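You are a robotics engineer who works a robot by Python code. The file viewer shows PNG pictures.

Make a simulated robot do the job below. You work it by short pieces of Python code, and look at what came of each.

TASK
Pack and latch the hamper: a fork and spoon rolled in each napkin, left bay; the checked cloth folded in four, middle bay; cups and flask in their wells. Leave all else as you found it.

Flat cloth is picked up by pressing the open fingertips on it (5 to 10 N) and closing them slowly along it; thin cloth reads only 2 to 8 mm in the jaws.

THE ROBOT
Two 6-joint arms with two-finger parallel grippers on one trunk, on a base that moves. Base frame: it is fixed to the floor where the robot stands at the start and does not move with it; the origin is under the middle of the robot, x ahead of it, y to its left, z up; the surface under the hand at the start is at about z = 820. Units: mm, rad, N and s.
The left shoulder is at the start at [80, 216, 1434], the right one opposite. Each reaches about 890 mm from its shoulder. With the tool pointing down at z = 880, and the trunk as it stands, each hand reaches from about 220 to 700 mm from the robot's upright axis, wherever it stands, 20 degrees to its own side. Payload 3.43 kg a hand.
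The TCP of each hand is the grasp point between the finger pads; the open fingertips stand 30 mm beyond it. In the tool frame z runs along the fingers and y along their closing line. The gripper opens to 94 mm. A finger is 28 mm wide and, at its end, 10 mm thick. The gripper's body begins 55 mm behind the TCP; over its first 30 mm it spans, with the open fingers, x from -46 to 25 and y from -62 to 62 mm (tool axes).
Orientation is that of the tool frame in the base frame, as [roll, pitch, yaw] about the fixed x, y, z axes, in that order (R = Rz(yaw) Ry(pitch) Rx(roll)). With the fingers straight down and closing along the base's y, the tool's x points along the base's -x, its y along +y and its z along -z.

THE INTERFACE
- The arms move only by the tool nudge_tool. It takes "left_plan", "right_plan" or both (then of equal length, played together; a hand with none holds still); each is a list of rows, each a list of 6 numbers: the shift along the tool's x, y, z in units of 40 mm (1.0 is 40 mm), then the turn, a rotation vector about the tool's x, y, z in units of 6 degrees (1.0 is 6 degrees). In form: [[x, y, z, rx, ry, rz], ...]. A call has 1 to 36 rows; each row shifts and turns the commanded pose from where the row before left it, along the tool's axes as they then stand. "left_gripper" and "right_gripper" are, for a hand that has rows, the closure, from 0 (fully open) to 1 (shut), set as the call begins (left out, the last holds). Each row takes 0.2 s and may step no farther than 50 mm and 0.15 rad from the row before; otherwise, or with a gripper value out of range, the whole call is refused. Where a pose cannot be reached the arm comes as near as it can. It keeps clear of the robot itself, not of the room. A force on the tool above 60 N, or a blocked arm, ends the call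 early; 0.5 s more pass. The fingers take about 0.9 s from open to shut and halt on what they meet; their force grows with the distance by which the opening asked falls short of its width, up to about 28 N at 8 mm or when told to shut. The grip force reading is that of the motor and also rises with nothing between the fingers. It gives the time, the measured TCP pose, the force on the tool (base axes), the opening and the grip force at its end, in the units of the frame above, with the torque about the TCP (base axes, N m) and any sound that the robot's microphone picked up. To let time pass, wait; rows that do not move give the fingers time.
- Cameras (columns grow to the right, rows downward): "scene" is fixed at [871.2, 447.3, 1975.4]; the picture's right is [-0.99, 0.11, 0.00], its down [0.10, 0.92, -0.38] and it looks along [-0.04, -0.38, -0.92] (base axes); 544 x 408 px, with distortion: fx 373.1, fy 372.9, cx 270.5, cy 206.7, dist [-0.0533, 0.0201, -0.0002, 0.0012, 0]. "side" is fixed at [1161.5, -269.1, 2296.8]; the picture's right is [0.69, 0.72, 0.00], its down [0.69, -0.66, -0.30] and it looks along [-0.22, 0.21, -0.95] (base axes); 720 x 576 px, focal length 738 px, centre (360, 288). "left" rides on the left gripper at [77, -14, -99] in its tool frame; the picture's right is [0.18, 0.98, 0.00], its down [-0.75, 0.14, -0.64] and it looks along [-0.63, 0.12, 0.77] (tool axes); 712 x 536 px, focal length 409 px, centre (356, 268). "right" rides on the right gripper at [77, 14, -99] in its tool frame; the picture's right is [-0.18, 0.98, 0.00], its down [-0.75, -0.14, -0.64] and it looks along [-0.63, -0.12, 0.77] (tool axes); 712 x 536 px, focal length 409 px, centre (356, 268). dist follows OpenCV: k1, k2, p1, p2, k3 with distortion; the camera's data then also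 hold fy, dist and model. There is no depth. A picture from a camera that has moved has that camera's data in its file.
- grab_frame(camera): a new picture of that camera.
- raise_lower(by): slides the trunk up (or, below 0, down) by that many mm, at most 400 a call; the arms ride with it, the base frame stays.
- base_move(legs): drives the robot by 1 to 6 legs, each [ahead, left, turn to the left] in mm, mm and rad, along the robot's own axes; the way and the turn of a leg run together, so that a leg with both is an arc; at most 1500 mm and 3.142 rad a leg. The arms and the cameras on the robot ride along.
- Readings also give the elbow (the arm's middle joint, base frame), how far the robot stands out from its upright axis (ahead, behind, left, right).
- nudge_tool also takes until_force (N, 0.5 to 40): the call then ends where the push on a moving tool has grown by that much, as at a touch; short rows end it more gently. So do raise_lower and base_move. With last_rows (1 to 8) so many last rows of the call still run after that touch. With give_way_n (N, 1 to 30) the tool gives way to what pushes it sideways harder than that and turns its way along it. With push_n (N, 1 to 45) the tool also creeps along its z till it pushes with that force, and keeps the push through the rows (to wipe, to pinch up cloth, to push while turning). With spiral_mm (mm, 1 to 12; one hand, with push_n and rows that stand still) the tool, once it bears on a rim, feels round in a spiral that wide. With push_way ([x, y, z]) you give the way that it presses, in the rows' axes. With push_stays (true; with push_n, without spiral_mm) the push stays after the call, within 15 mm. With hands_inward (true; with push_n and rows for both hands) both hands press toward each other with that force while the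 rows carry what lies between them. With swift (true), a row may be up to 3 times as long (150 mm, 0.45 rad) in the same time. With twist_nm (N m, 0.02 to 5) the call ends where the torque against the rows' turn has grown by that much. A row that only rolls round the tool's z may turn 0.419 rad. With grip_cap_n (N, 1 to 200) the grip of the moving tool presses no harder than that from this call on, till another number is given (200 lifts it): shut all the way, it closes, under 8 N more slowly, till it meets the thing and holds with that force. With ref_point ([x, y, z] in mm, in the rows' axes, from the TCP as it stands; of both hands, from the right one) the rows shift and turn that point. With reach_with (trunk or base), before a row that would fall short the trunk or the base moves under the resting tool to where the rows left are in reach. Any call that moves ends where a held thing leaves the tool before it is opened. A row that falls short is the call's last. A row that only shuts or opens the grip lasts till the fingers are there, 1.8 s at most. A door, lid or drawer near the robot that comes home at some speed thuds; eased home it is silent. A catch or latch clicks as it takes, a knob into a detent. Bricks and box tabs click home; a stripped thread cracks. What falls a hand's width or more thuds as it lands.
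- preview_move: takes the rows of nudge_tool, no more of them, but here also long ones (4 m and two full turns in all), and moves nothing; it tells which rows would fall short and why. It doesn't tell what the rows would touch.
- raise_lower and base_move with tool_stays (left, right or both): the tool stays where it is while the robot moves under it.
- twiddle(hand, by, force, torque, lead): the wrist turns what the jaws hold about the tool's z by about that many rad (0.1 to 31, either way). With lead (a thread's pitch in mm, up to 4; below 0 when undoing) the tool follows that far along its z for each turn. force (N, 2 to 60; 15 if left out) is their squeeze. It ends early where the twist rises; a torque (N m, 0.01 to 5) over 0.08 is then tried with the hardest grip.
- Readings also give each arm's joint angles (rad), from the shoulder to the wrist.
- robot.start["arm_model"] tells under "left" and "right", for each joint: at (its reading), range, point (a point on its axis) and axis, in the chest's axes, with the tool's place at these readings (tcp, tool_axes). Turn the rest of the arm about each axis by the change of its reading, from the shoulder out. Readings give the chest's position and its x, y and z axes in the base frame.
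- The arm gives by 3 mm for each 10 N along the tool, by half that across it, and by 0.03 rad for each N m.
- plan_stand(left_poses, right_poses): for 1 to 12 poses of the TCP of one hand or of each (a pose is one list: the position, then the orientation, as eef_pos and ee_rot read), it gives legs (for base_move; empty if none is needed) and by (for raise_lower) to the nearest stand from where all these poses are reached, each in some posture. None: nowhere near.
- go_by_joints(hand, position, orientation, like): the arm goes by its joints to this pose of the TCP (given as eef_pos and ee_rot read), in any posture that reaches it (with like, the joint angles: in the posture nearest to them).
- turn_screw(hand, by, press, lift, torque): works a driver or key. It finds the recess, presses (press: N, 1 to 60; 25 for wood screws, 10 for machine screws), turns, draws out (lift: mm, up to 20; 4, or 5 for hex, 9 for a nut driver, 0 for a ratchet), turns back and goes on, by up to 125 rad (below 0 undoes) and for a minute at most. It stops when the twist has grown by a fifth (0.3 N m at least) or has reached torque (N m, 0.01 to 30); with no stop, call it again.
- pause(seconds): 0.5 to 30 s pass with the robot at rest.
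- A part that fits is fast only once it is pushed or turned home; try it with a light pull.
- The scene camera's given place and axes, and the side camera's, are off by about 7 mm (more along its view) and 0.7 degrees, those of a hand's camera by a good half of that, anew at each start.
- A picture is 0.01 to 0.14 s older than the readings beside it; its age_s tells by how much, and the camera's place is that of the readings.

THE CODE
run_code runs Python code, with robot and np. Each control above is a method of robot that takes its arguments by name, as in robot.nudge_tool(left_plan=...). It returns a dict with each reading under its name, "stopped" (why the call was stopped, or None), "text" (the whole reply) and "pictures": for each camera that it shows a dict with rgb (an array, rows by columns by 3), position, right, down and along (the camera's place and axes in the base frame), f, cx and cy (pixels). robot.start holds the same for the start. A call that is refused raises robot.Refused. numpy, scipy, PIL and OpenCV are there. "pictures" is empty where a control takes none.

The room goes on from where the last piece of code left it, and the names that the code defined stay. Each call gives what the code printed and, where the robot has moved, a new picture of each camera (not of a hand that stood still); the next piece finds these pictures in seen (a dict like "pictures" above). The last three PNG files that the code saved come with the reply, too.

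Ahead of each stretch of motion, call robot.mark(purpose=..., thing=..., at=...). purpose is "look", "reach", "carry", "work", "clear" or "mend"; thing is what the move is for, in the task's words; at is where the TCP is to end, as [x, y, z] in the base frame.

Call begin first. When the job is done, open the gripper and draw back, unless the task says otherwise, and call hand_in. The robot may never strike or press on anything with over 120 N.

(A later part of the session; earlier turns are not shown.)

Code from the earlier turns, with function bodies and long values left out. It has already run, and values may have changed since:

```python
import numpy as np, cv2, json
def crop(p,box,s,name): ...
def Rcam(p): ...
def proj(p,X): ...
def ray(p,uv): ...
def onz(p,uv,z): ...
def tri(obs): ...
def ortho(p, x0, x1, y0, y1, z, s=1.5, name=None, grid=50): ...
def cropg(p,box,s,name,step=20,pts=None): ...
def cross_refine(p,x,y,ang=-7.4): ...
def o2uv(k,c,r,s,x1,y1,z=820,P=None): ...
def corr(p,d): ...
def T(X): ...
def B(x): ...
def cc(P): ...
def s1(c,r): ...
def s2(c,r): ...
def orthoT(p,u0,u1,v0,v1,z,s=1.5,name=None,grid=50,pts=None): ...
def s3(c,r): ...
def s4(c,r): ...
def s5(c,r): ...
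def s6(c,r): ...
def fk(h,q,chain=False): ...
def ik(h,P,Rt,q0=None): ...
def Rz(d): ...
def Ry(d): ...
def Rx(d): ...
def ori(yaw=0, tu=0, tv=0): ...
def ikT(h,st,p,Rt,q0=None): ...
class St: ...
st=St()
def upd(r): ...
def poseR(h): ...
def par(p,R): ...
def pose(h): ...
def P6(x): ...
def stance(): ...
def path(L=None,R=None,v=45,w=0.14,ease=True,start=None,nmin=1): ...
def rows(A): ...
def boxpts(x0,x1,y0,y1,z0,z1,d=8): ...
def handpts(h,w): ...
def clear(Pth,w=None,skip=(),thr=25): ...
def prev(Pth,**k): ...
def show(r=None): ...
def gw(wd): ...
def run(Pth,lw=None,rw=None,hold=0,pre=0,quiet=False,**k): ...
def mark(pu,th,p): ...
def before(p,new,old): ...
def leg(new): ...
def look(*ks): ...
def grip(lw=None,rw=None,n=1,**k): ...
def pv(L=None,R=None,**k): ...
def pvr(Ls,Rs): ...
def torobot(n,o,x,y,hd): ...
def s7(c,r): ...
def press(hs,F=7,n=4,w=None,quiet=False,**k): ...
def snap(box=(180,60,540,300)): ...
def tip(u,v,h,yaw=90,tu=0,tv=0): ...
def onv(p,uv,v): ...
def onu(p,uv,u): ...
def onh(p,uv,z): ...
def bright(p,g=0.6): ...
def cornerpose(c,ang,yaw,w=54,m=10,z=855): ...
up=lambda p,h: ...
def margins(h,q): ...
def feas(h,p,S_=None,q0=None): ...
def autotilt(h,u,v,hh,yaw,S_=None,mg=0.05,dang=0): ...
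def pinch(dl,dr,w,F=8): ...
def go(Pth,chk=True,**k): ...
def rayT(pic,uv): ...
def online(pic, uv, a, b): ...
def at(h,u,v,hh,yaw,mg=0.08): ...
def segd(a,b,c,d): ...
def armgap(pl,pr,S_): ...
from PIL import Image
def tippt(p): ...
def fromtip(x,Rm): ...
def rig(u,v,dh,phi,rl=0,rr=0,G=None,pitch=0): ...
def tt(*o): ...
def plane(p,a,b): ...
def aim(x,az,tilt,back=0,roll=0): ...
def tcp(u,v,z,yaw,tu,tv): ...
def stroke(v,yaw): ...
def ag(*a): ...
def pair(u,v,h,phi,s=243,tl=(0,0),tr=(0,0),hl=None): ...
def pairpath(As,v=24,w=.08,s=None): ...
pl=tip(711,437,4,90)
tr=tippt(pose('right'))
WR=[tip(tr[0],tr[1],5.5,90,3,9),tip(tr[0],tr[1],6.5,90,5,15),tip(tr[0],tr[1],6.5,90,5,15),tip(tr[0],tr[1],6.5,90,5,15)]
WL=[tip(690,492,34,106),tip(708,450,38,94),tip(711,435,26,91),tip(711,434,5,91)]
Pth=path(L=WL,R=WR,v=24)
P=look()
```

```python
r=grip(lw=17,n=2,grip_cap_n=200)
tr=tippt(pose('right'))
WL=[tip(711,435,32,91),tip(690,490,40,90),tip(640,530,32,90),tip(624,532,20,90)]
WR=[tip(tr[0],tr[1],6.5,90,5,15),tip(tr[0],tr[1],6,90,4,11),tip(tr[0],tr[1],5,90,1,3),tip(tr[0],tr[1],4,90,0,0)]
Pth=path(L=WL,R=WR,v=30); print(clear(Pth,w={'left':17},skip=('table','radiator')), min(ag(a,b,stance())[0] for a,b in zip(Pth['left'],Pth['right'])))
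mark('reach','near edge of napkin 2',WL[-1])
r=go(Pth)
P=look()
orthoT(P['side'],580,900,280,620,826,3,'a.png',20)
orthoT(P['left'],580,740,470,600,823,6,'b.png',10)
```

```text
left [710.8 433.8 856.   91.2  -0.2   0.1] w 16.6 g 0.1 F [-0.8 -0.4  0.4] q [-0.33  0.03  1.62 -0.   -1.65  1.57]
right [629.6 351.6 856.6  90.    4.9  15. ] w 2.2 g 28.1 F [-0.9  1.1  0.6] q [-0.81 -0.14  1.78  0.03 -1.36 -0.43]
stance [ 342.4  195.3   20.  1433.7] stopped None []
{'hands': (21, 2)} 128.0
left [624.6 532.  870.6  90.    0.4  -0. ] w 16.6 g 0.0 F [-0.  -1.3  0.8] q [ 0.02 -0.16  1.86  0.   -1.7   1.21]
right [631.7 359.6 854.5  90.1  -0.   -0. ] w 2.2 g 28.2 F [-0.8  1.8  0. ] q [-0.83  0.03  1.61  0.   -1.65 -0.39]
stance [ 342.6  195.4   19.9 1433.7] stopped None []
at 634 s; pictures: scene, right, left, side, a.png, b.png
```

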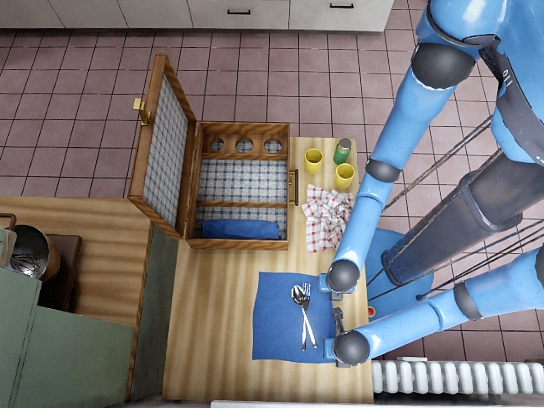

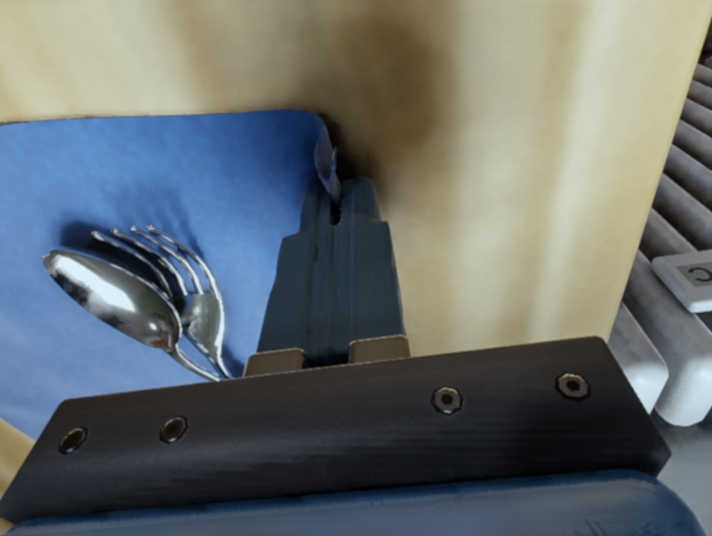

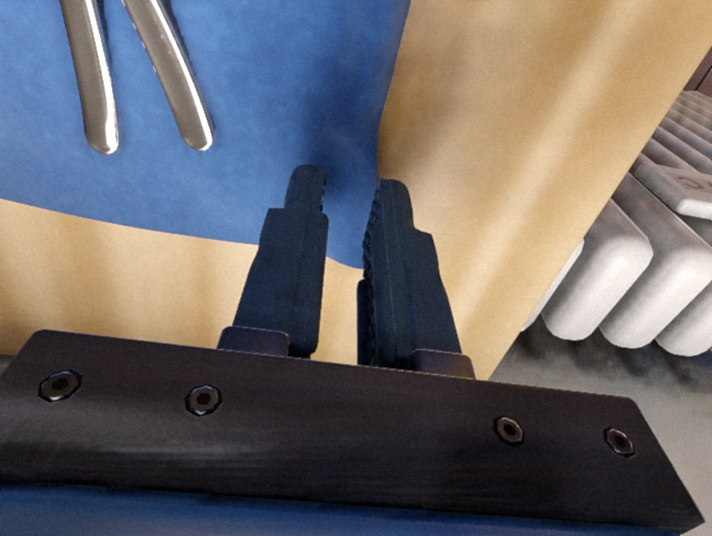

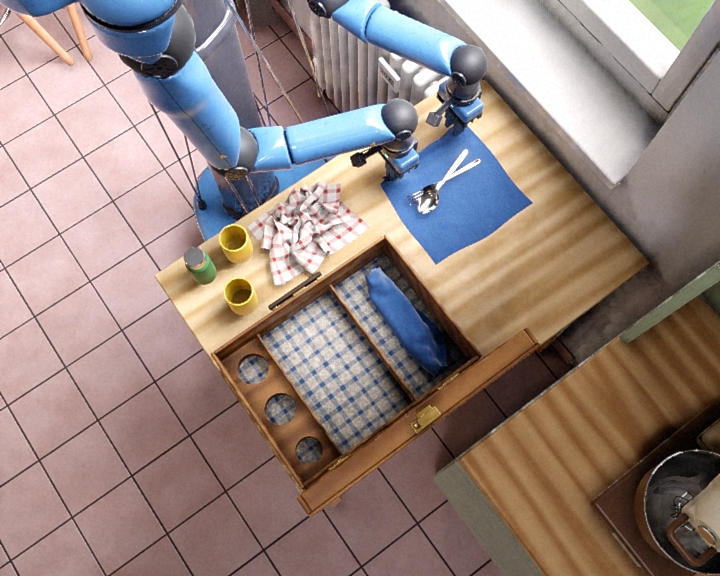

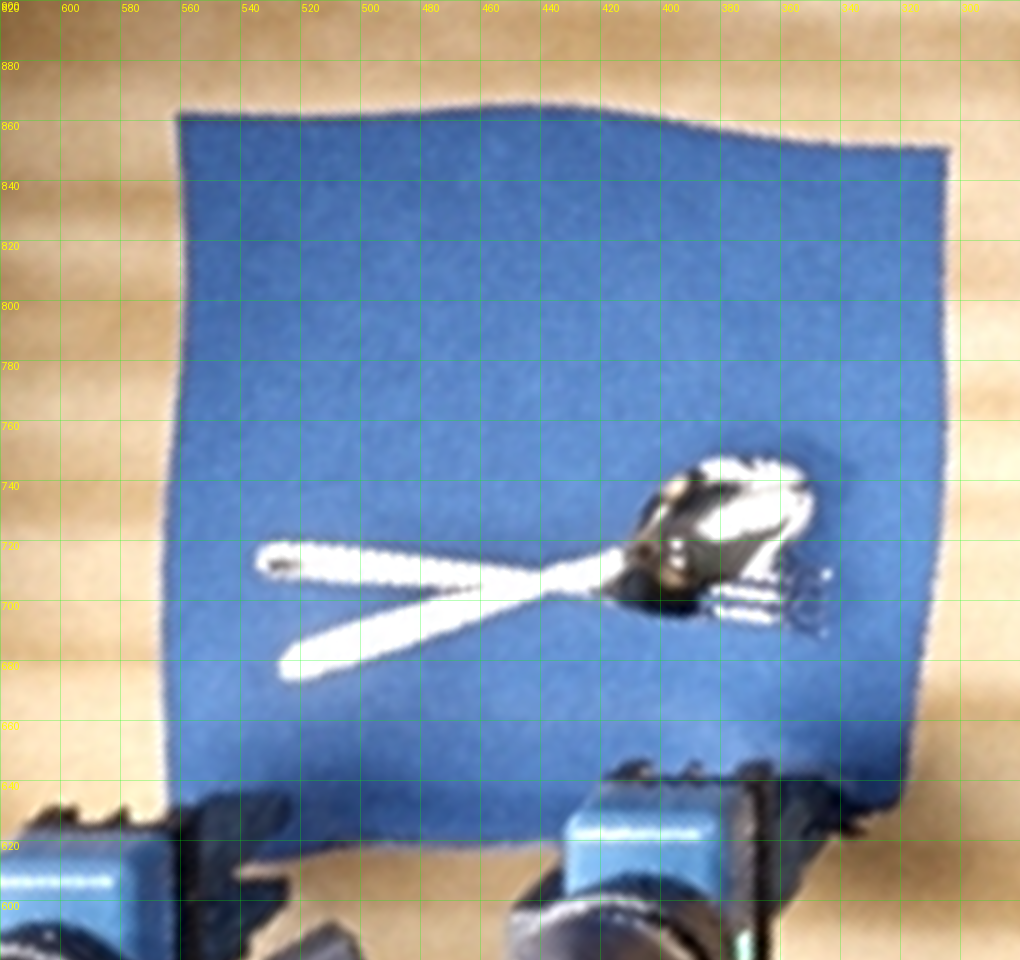

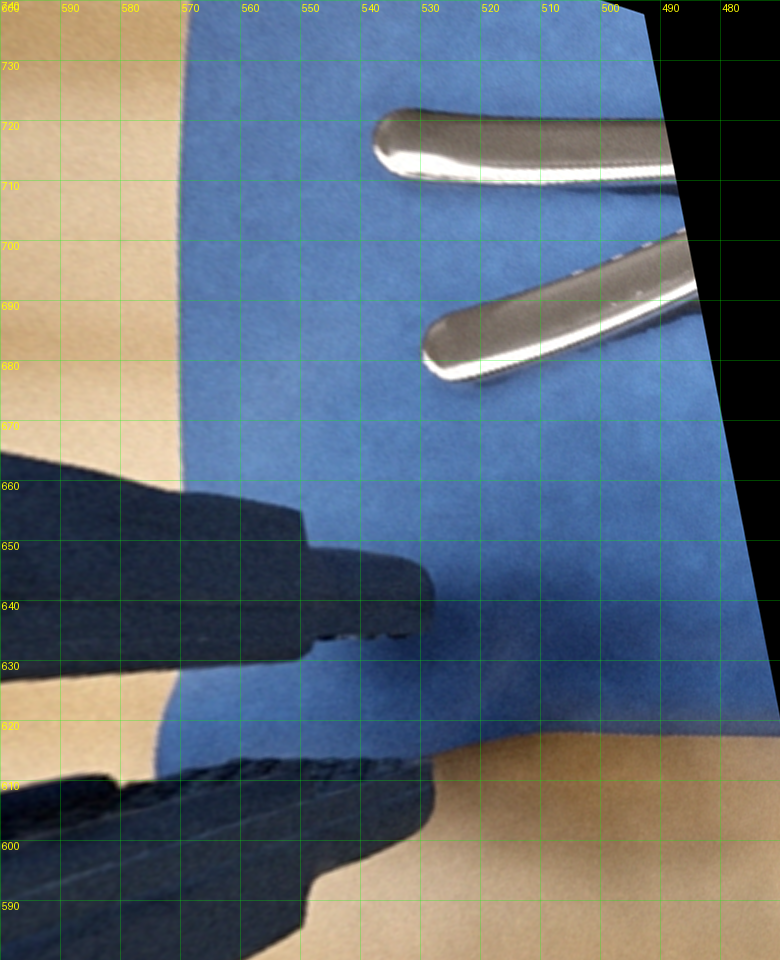

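```python
r=go(path(L=[tip(620,532,3,90)],v=14),lw=34,pre=1,quiet=True)
mark('work','near edge of napkin 2',tip(626,532,0))
press(['left'],7,4,quiet=True)
r=pinch([6,0,0],None,34,7)
P=look()
orthoT(P['side'],580,900,280,620,826,3,'a.png',20)
```

```text
left [625.4 532.3 851.   90.   -0.2   0. ] w 2.5 g 7.3 F [-2.5 -1.6  9.7] q [ 0.02 -0.15  1.79 -0.   -1.65  1.21]
right [631.2 359.4 854.8  90.1  -0.    0.1] w 2.2 g 28.3 F [-0.9  2.2 -0.3] q [-0.83  0.03  1.62  0.   -1.64 -0.39]
stance [ 341.7  194.8   20.  1433.8] stopped None []
t 641.3
at 641 s; pictures: scene, left, side, a.png
```

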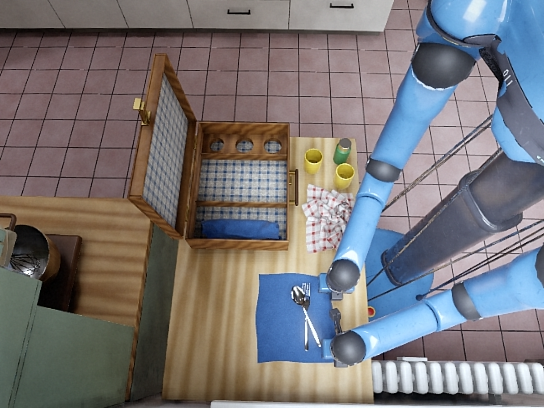

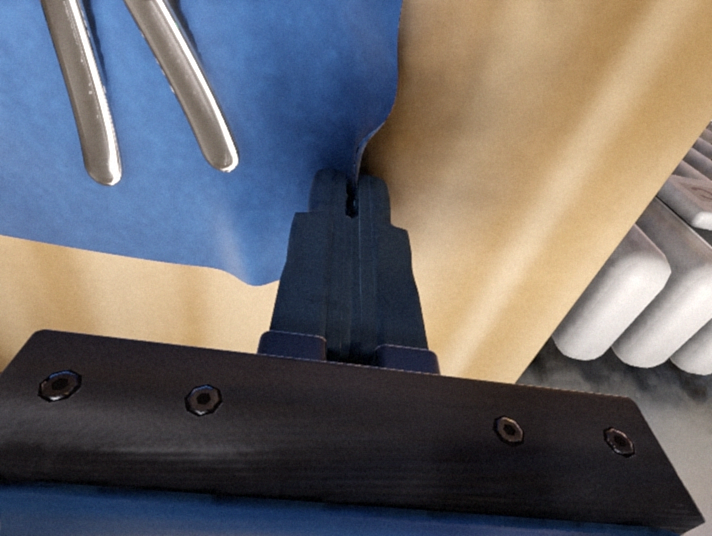

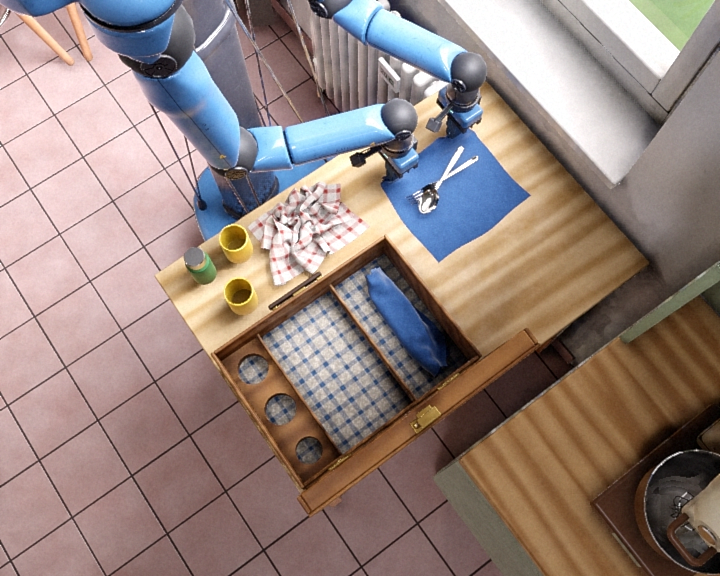

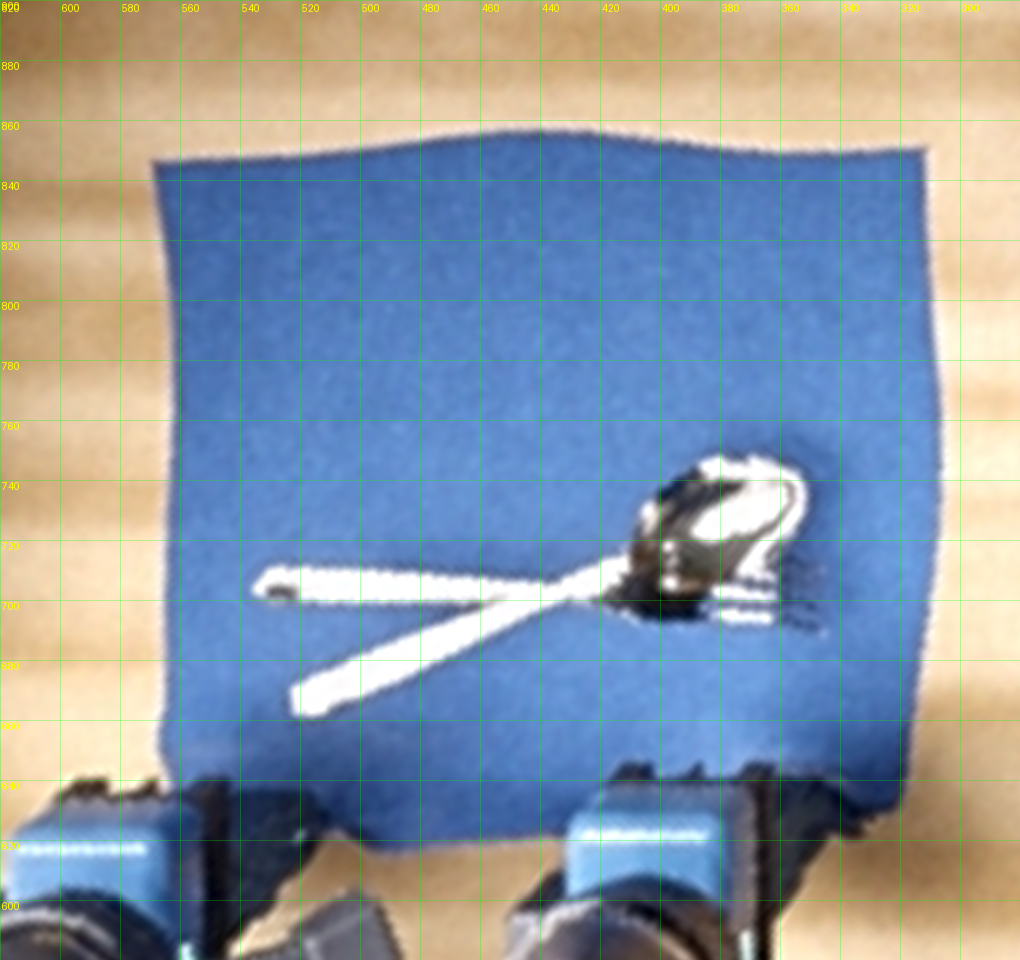

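```python
UL=[(626,10,-2),(645,42,-6),(684,60,-10),(724,47,-13),(751,20,-14)]
UR=[(634,11,-2),(653,40,-6),(689,56,-10),(724,48,-13),(748,30,-14)]
WL=[tip(u,532,h,90,t) for u,h,t in UL]; WR=[tip(u,360,h,90,t) for u,h,t in UR]
Pth=path(L=WL,R=WR,v=13,w=.1); print(clear(Pth,skip=('table','radiator')))
mark('work','napkin 2, near edge over the cutlery',WR[-1])
r=go(Pth,lw=0,rw=0,grip_cap_n=200,pre=1,hold=1)
P=look()
orthoT(P['side'],620,900,280,620,830,3,'a.png',20)
orthoT(P['scene'],620,900,280,620,830,3,'b.png',20)
```

```text
{'hands': (22, 3)}
left [757.8 532.4 867.9  90.  -13.7  -0.3] w 2.5 g 7.2 F [ 0.2 -1.6  0.7] q [-0.12  0.34  1.22 -0.05 -1.8   1.34]
right [756.2 360.  880.6  89.9 -13.7   0.1] w 2.2 g 27.8 F [-0.7  2.2  1.3] q [-0.48  0.3   1.32  0.18 -1.79 -0.72]
stance [ 342.4  195.4   20.  1433.7] stopped None []
at 645 s; pictures: scene, right, left, side, a.png, b.png
```

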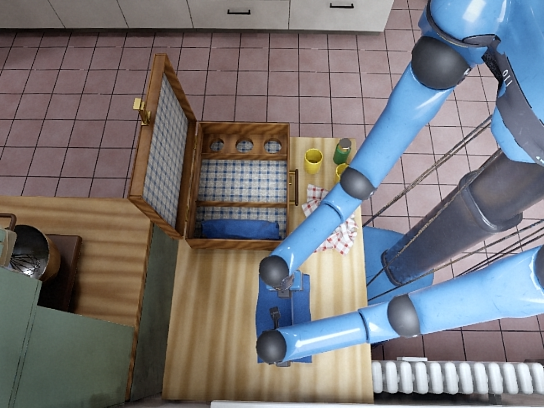

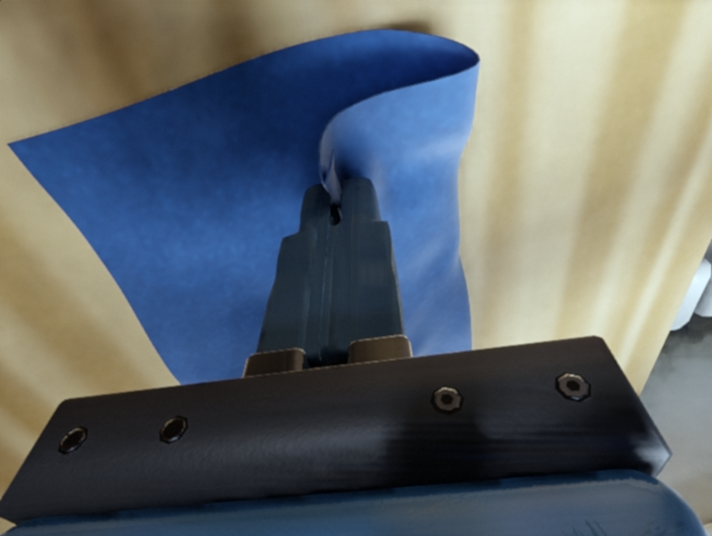

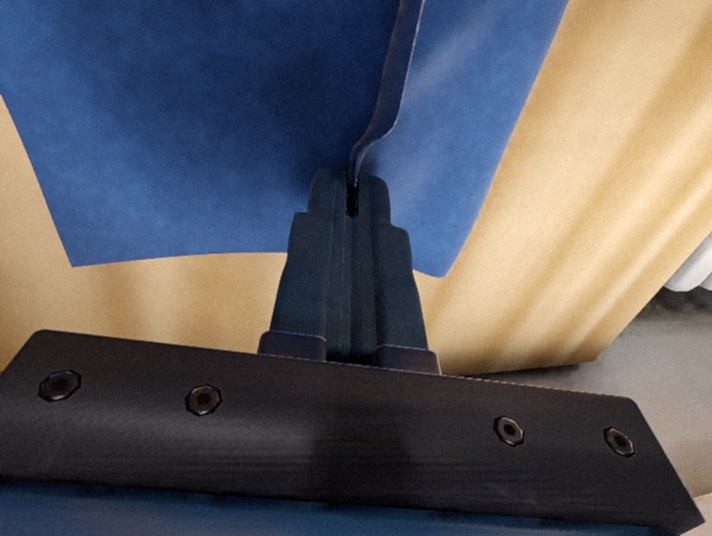

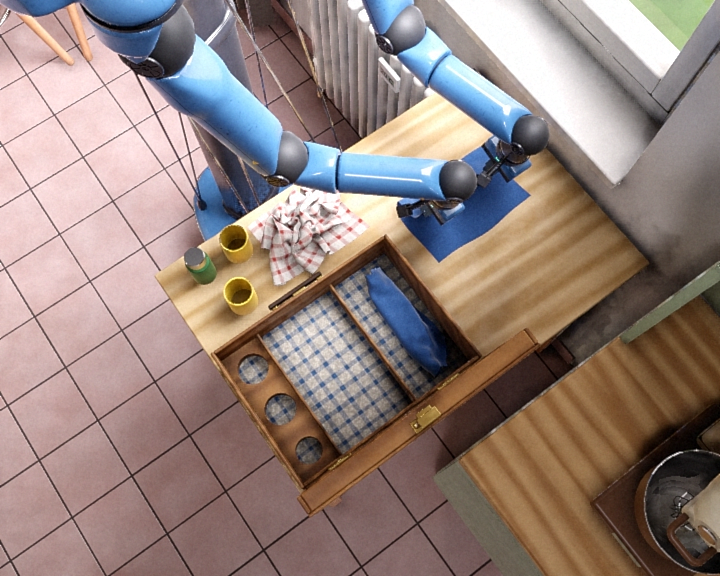

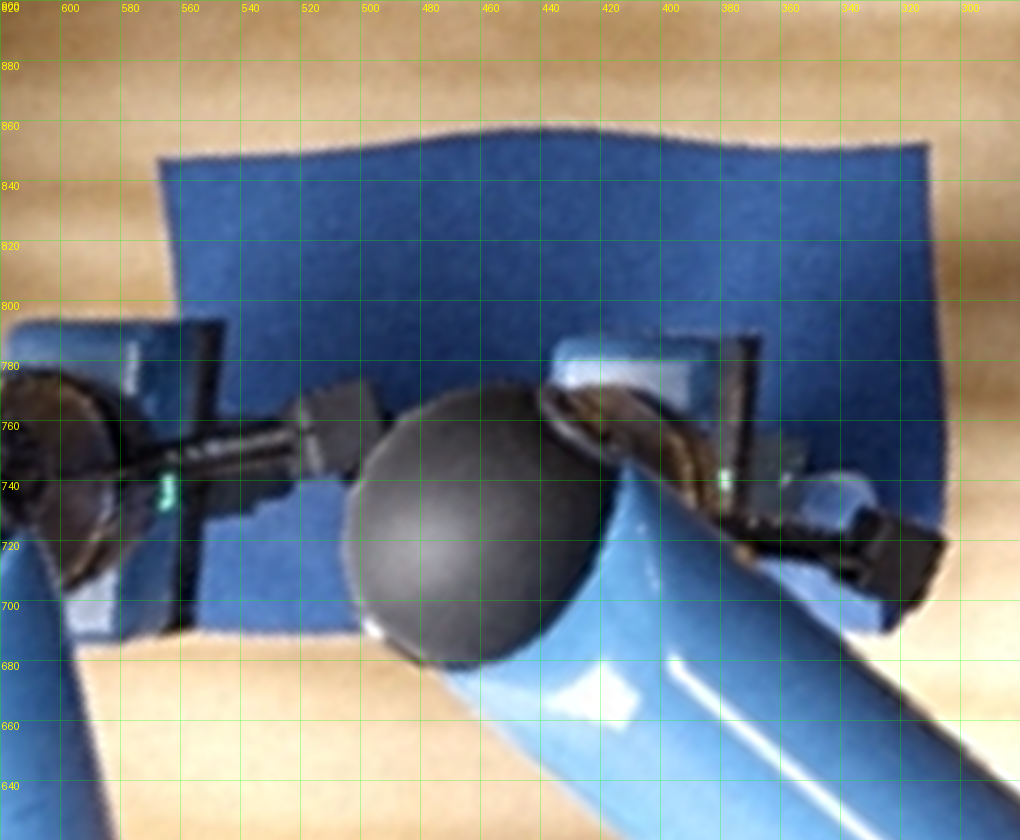

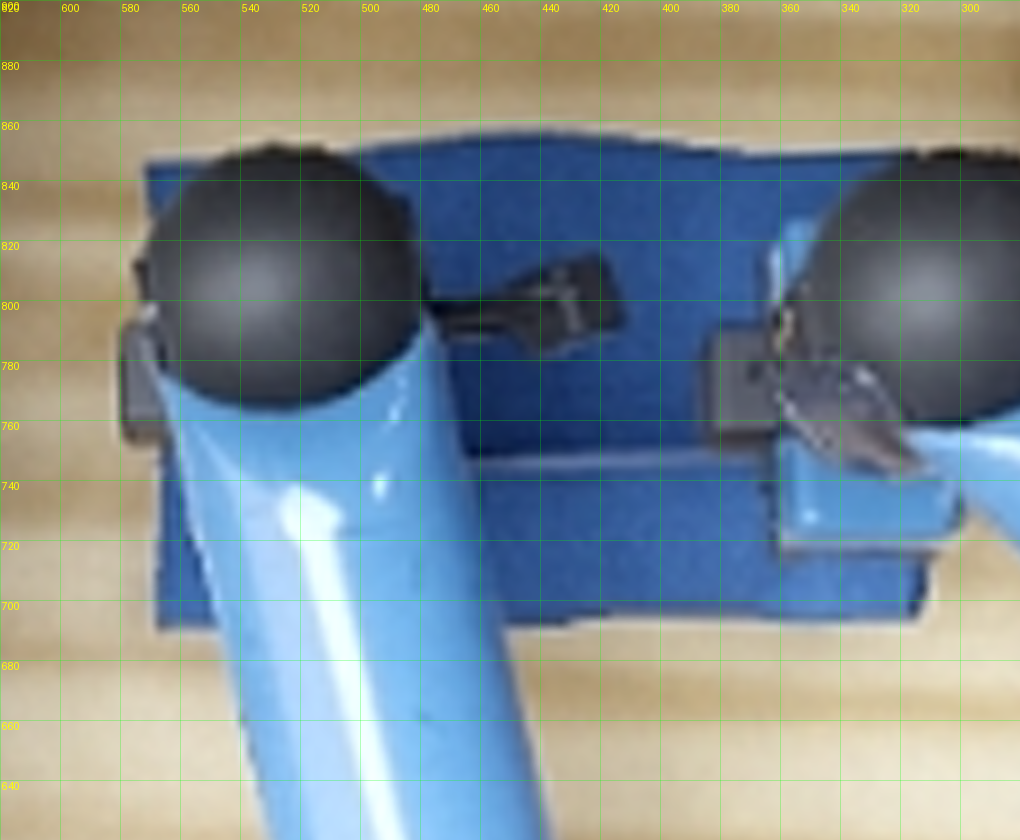

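```python
WL=[tip(761,532,15,90,-14),tip(779,531,8,90,-12),tip(797,529,10,90,-8)]
WR=[tip(760,360,28,90,-14),tip(778,359,20,90,-12),tip(797,357,11,90,-8)]
r=go(path(L=WL,R=WR,v=10,w=.1),lw=12,rw=12,pre=2,quiet=True)
WL=[tip(818,527,24,90,-3),tip(842,526,20,90,0)]; WR=[tip(820,355,24,90,-3),tip(843,354,20,90,0)]
mark('reach','far edge of napkin 2',WR[-1])
r=go(path(L=WL,R=WR,v=24),lw=36,rw=36,hold=1)
P=look()
orthoT(P['side'],620,900,280,620,830,3,'a.png',20)
orthoT(P['left'],720,900,460,600,823,5,'b.png',10)
orthoT(P['right'],720,900,280,420,823,5,'c.png',10)
```

```text
left [840.9 526.5 870.7  90.2  -0.3  -0. ] w 36.4 g 0.0 F [-0.9 -0.7  0.8] q [-0.15  0.45  1.08  0.   -1.54  1.37]
right [842.6 354.2 871.1  90.3  -0.1   0.1] w 36.0 g 0.2 F [-1.7  1.8  0.6] q [-0.41  0.38  1.2   0.   -1.58 -0.82]
stance [ 341.9  195.3   20.  1433.7] stopped None []
at 654 s; pictures: scene, right, left, side, a.png, b.png, c.png
```

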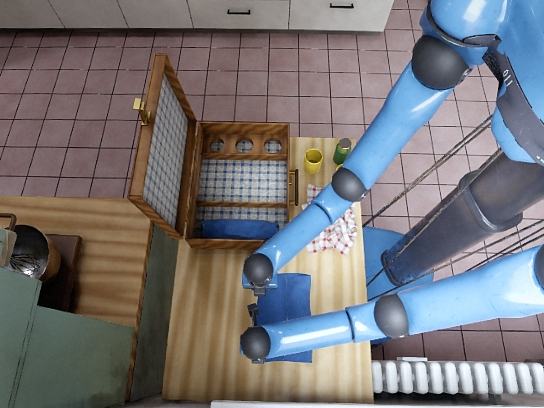

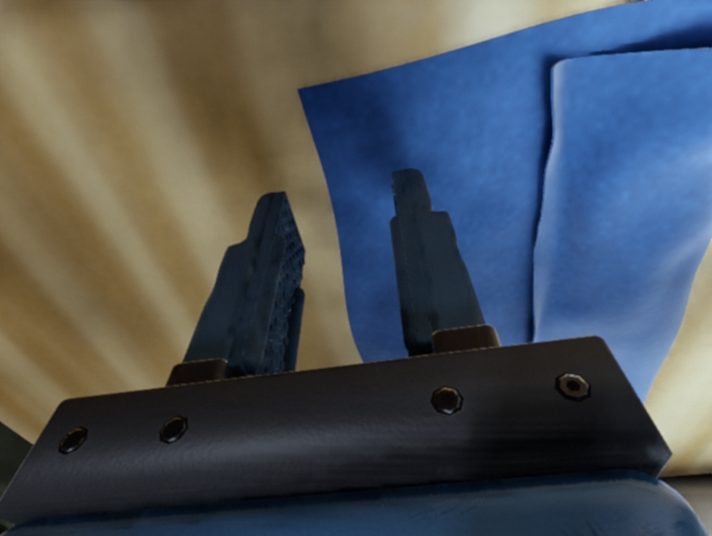

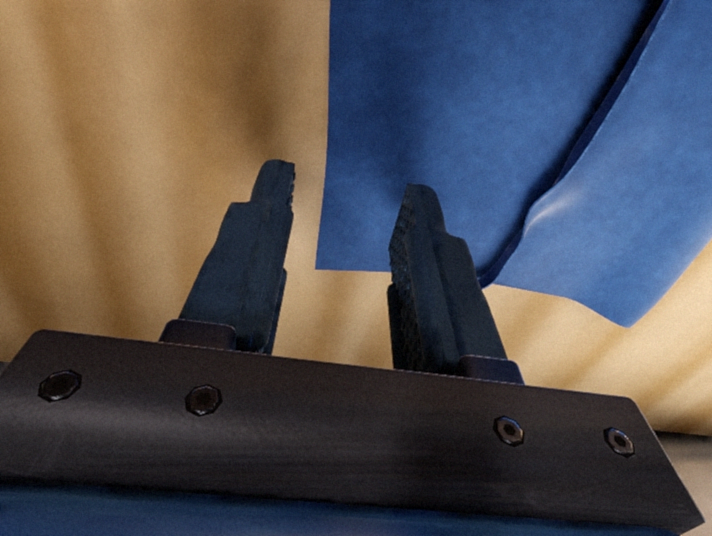

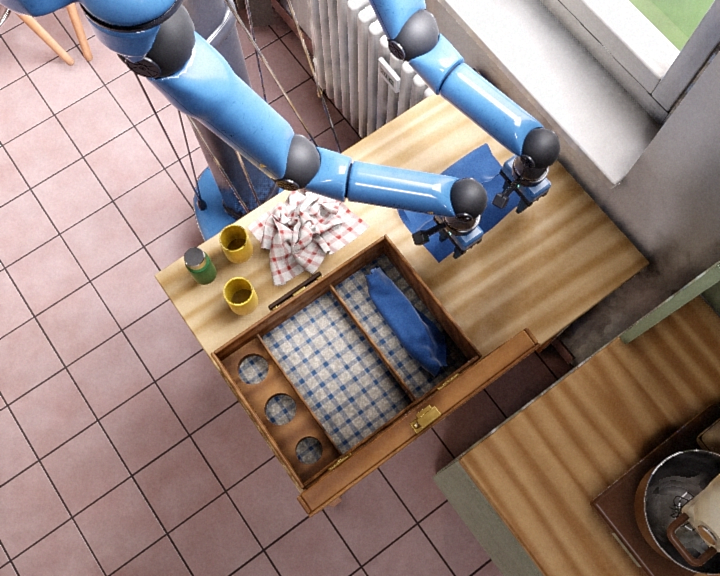

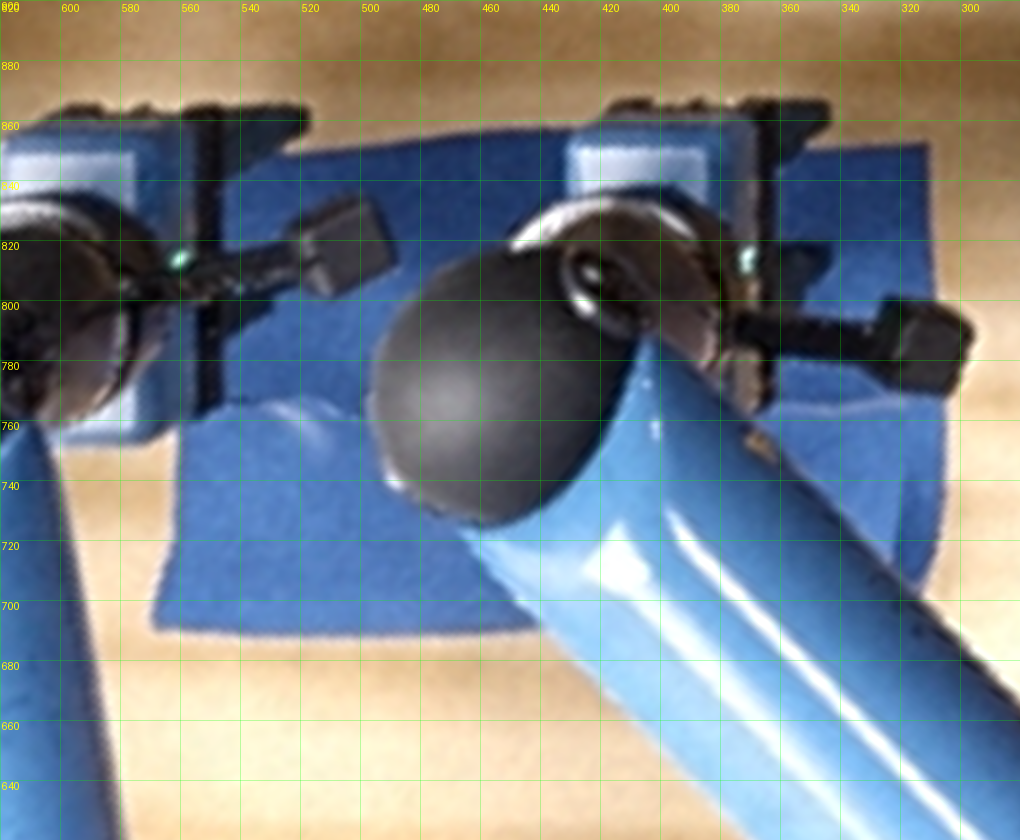

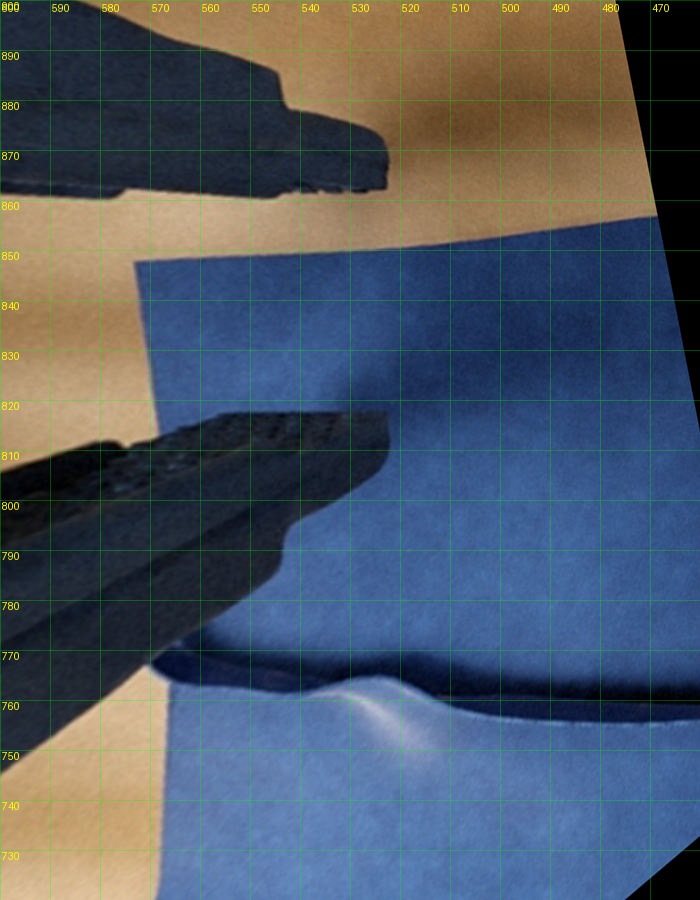

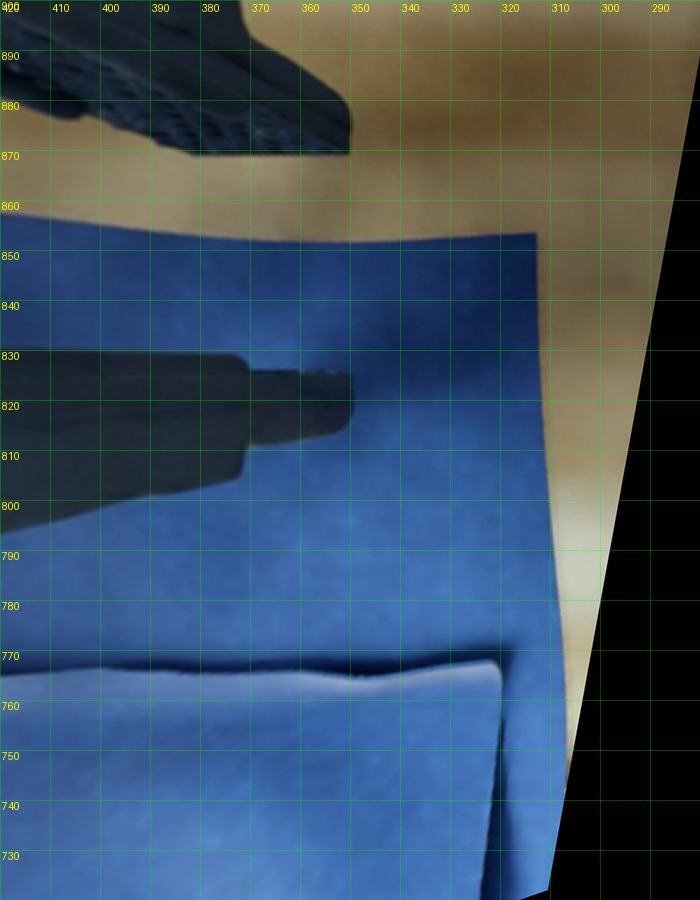

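```python
def pinch2(dl,dr,n=9,F=7,cap=6):
    Pth={}
    for h,d in(('left',dl),('right',dr)):
        if d is not None: p=pose(h); Pth[h]=np.array([p+P6(d)*i/n for i in range(n+1)])
    t0=st.r['t']; r=run(Pth,lw=0 if dl is not None else None,rw=0 if dr is not None else None,hold=4,push_n=F,grip_cap_n=cap); print('dt',r['t']-t0); return r
r=go(path(L=[tip(842.5,526,3,90,0)],R=[tip(843,354,3,90,0)],v=14),quiet=True)
mark('work','far edge of napkin 2',tip(830,354,0))
press(['left','right'],7,4,quiet=True)
r=pinch2([-14,0,0],[-14,0,0])
P=look()
orthoT(P['side'],620,900,280,620,830,3,'a.png',20)
orthoT(P['scene'],620,900,280,620,830,3,'b.png',20)
```

```text
left [828.4 524.9 851.1  90.2   0.4  -0.2] w 2.2 g 16.0 F [-0.5 -3.3  6.8] q [-0.14  0.42  1.07  0.   -1.48  1.37]
right [829.  355.3 851.1  90.2  -0.    0.1] w 2.2 g 7.4 F [-0.9  3.   8.7] q [-0.43  0.36  1.16  0.   -1.52 -0.79]
stance [ 340.6  194.5   20.  1433.8] stopped None []
dt 3.3999999999999773
at 659 s; pictures: scene, right, left, side, a.png, b.png
```

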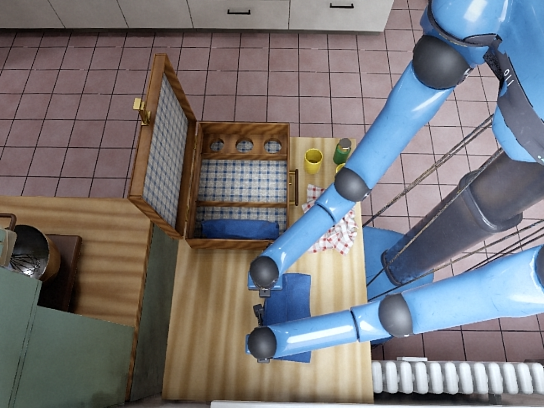

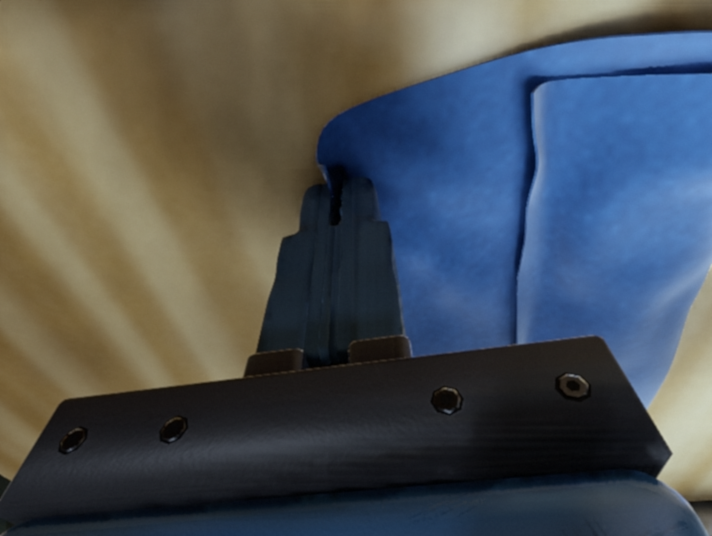

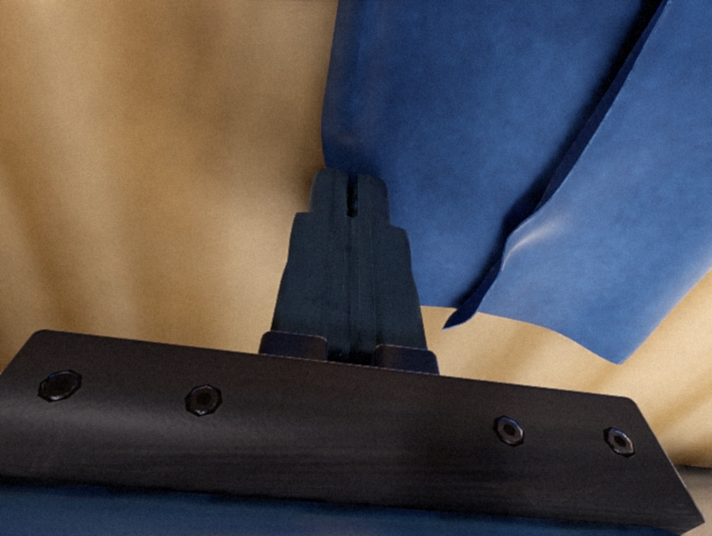

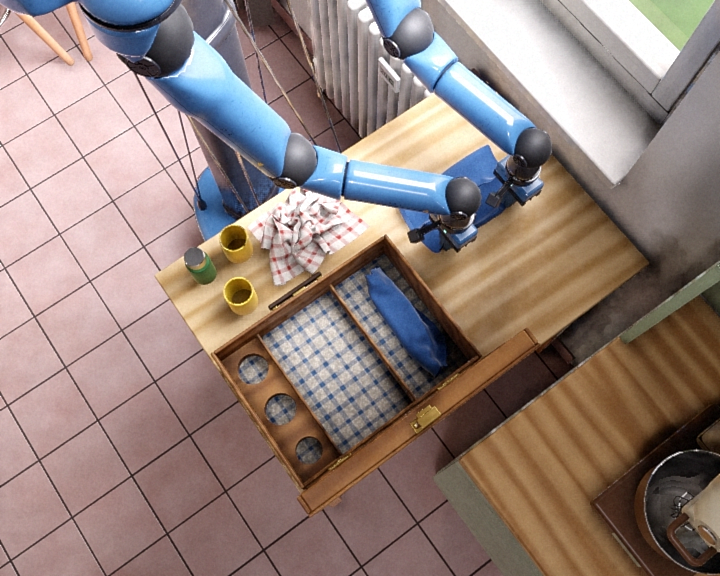

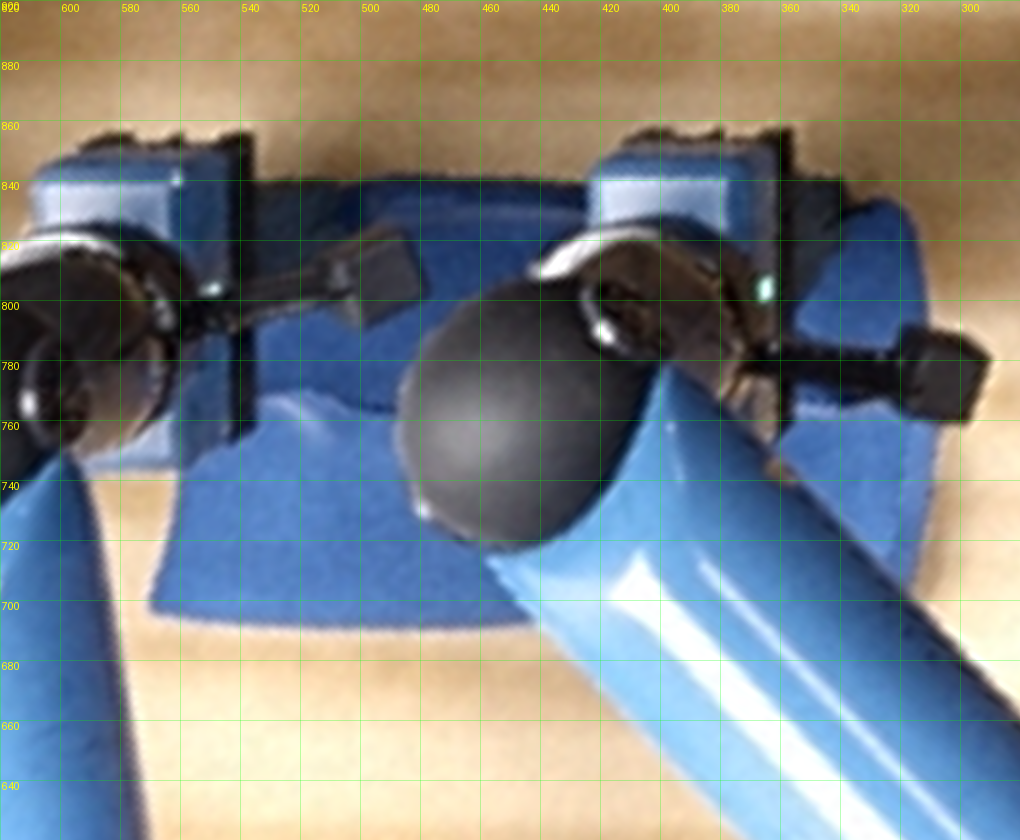

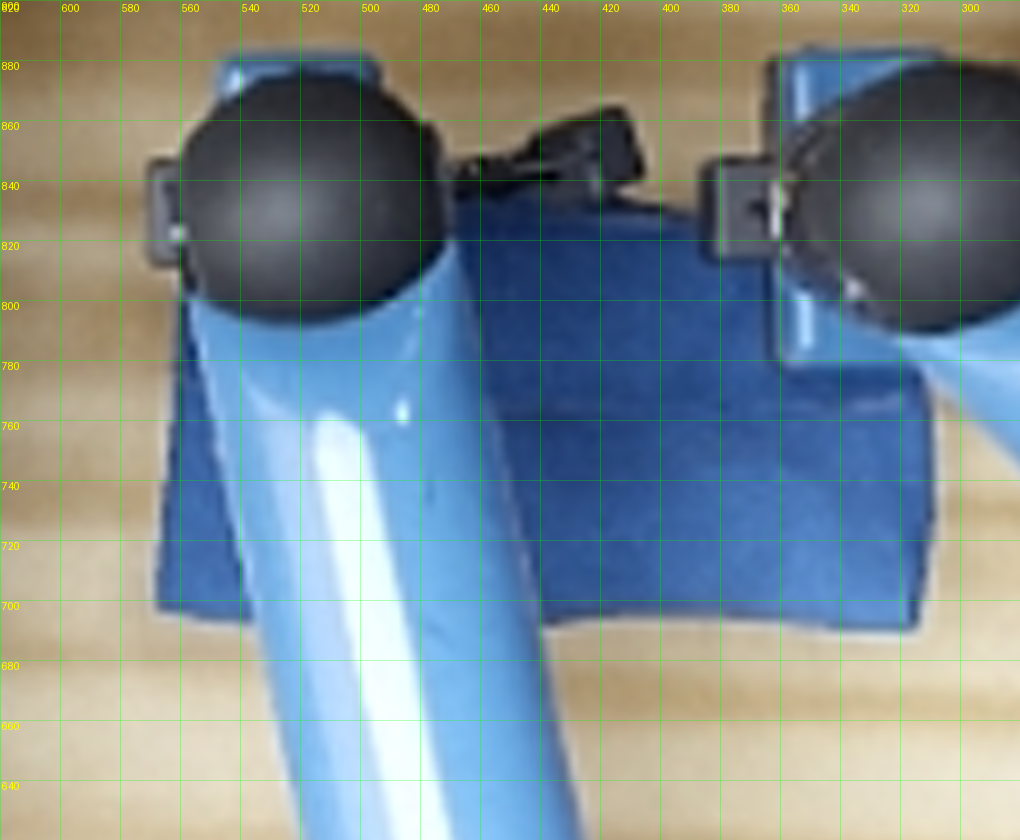

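```python
UL=[(826,10,1),(808,48,5),(760,72,9),(708,62,12),(678,36,14),(668,18,14)]
UR=[(826,10,1),(809,46,5),(764,70,9),(716,63,12),(690,42,14),(680,29,14)]
WL=[tip(u,525.5,h,90,t) for u,h,t in UL]; WR=[tip(u,354.5,h,90,t) for u,h,t in UR]
Pth=path(L=WL,R=WR,v=14,w=.1); print(clear(Pth,skip=('table','radiator')))
mark('work','napkin 2, far edge over the roll',WR[-1])
r=go(Pth,lw=0,rw=0,grip_cap_n=200,pre=1,hold=1)
P=look()
orthoT(P['side'],620,900,280,620,830,3,'a.png',20)
orthoT(P['scene'],620,900,280,620,830,3,'b.png',20)
```

```text
{('right', 'cam', 'hamL'): (24, 0), 'hands': (21, 0)}
left [660.5 525.8 864.8  89.9  13.7   0.1] w 1.8 g 16.1 F [ 0.  -0.8  1.7] q [ 0.01 -0.19  1.86  0.08 -1.44  1.21]
right [673.  354.6 874.8  89.6  13.7   0.1] w 1.8 g 27.9 F [1.1 1.7 1.2] q [-0.84  0.01  1.68 -0.22 -1.6  -0.39]
stance [ 342.5  195.4   20.  1433.7] stopped None []
at 664 s; pictures: scene, right, left, side, a.png, b.png
```

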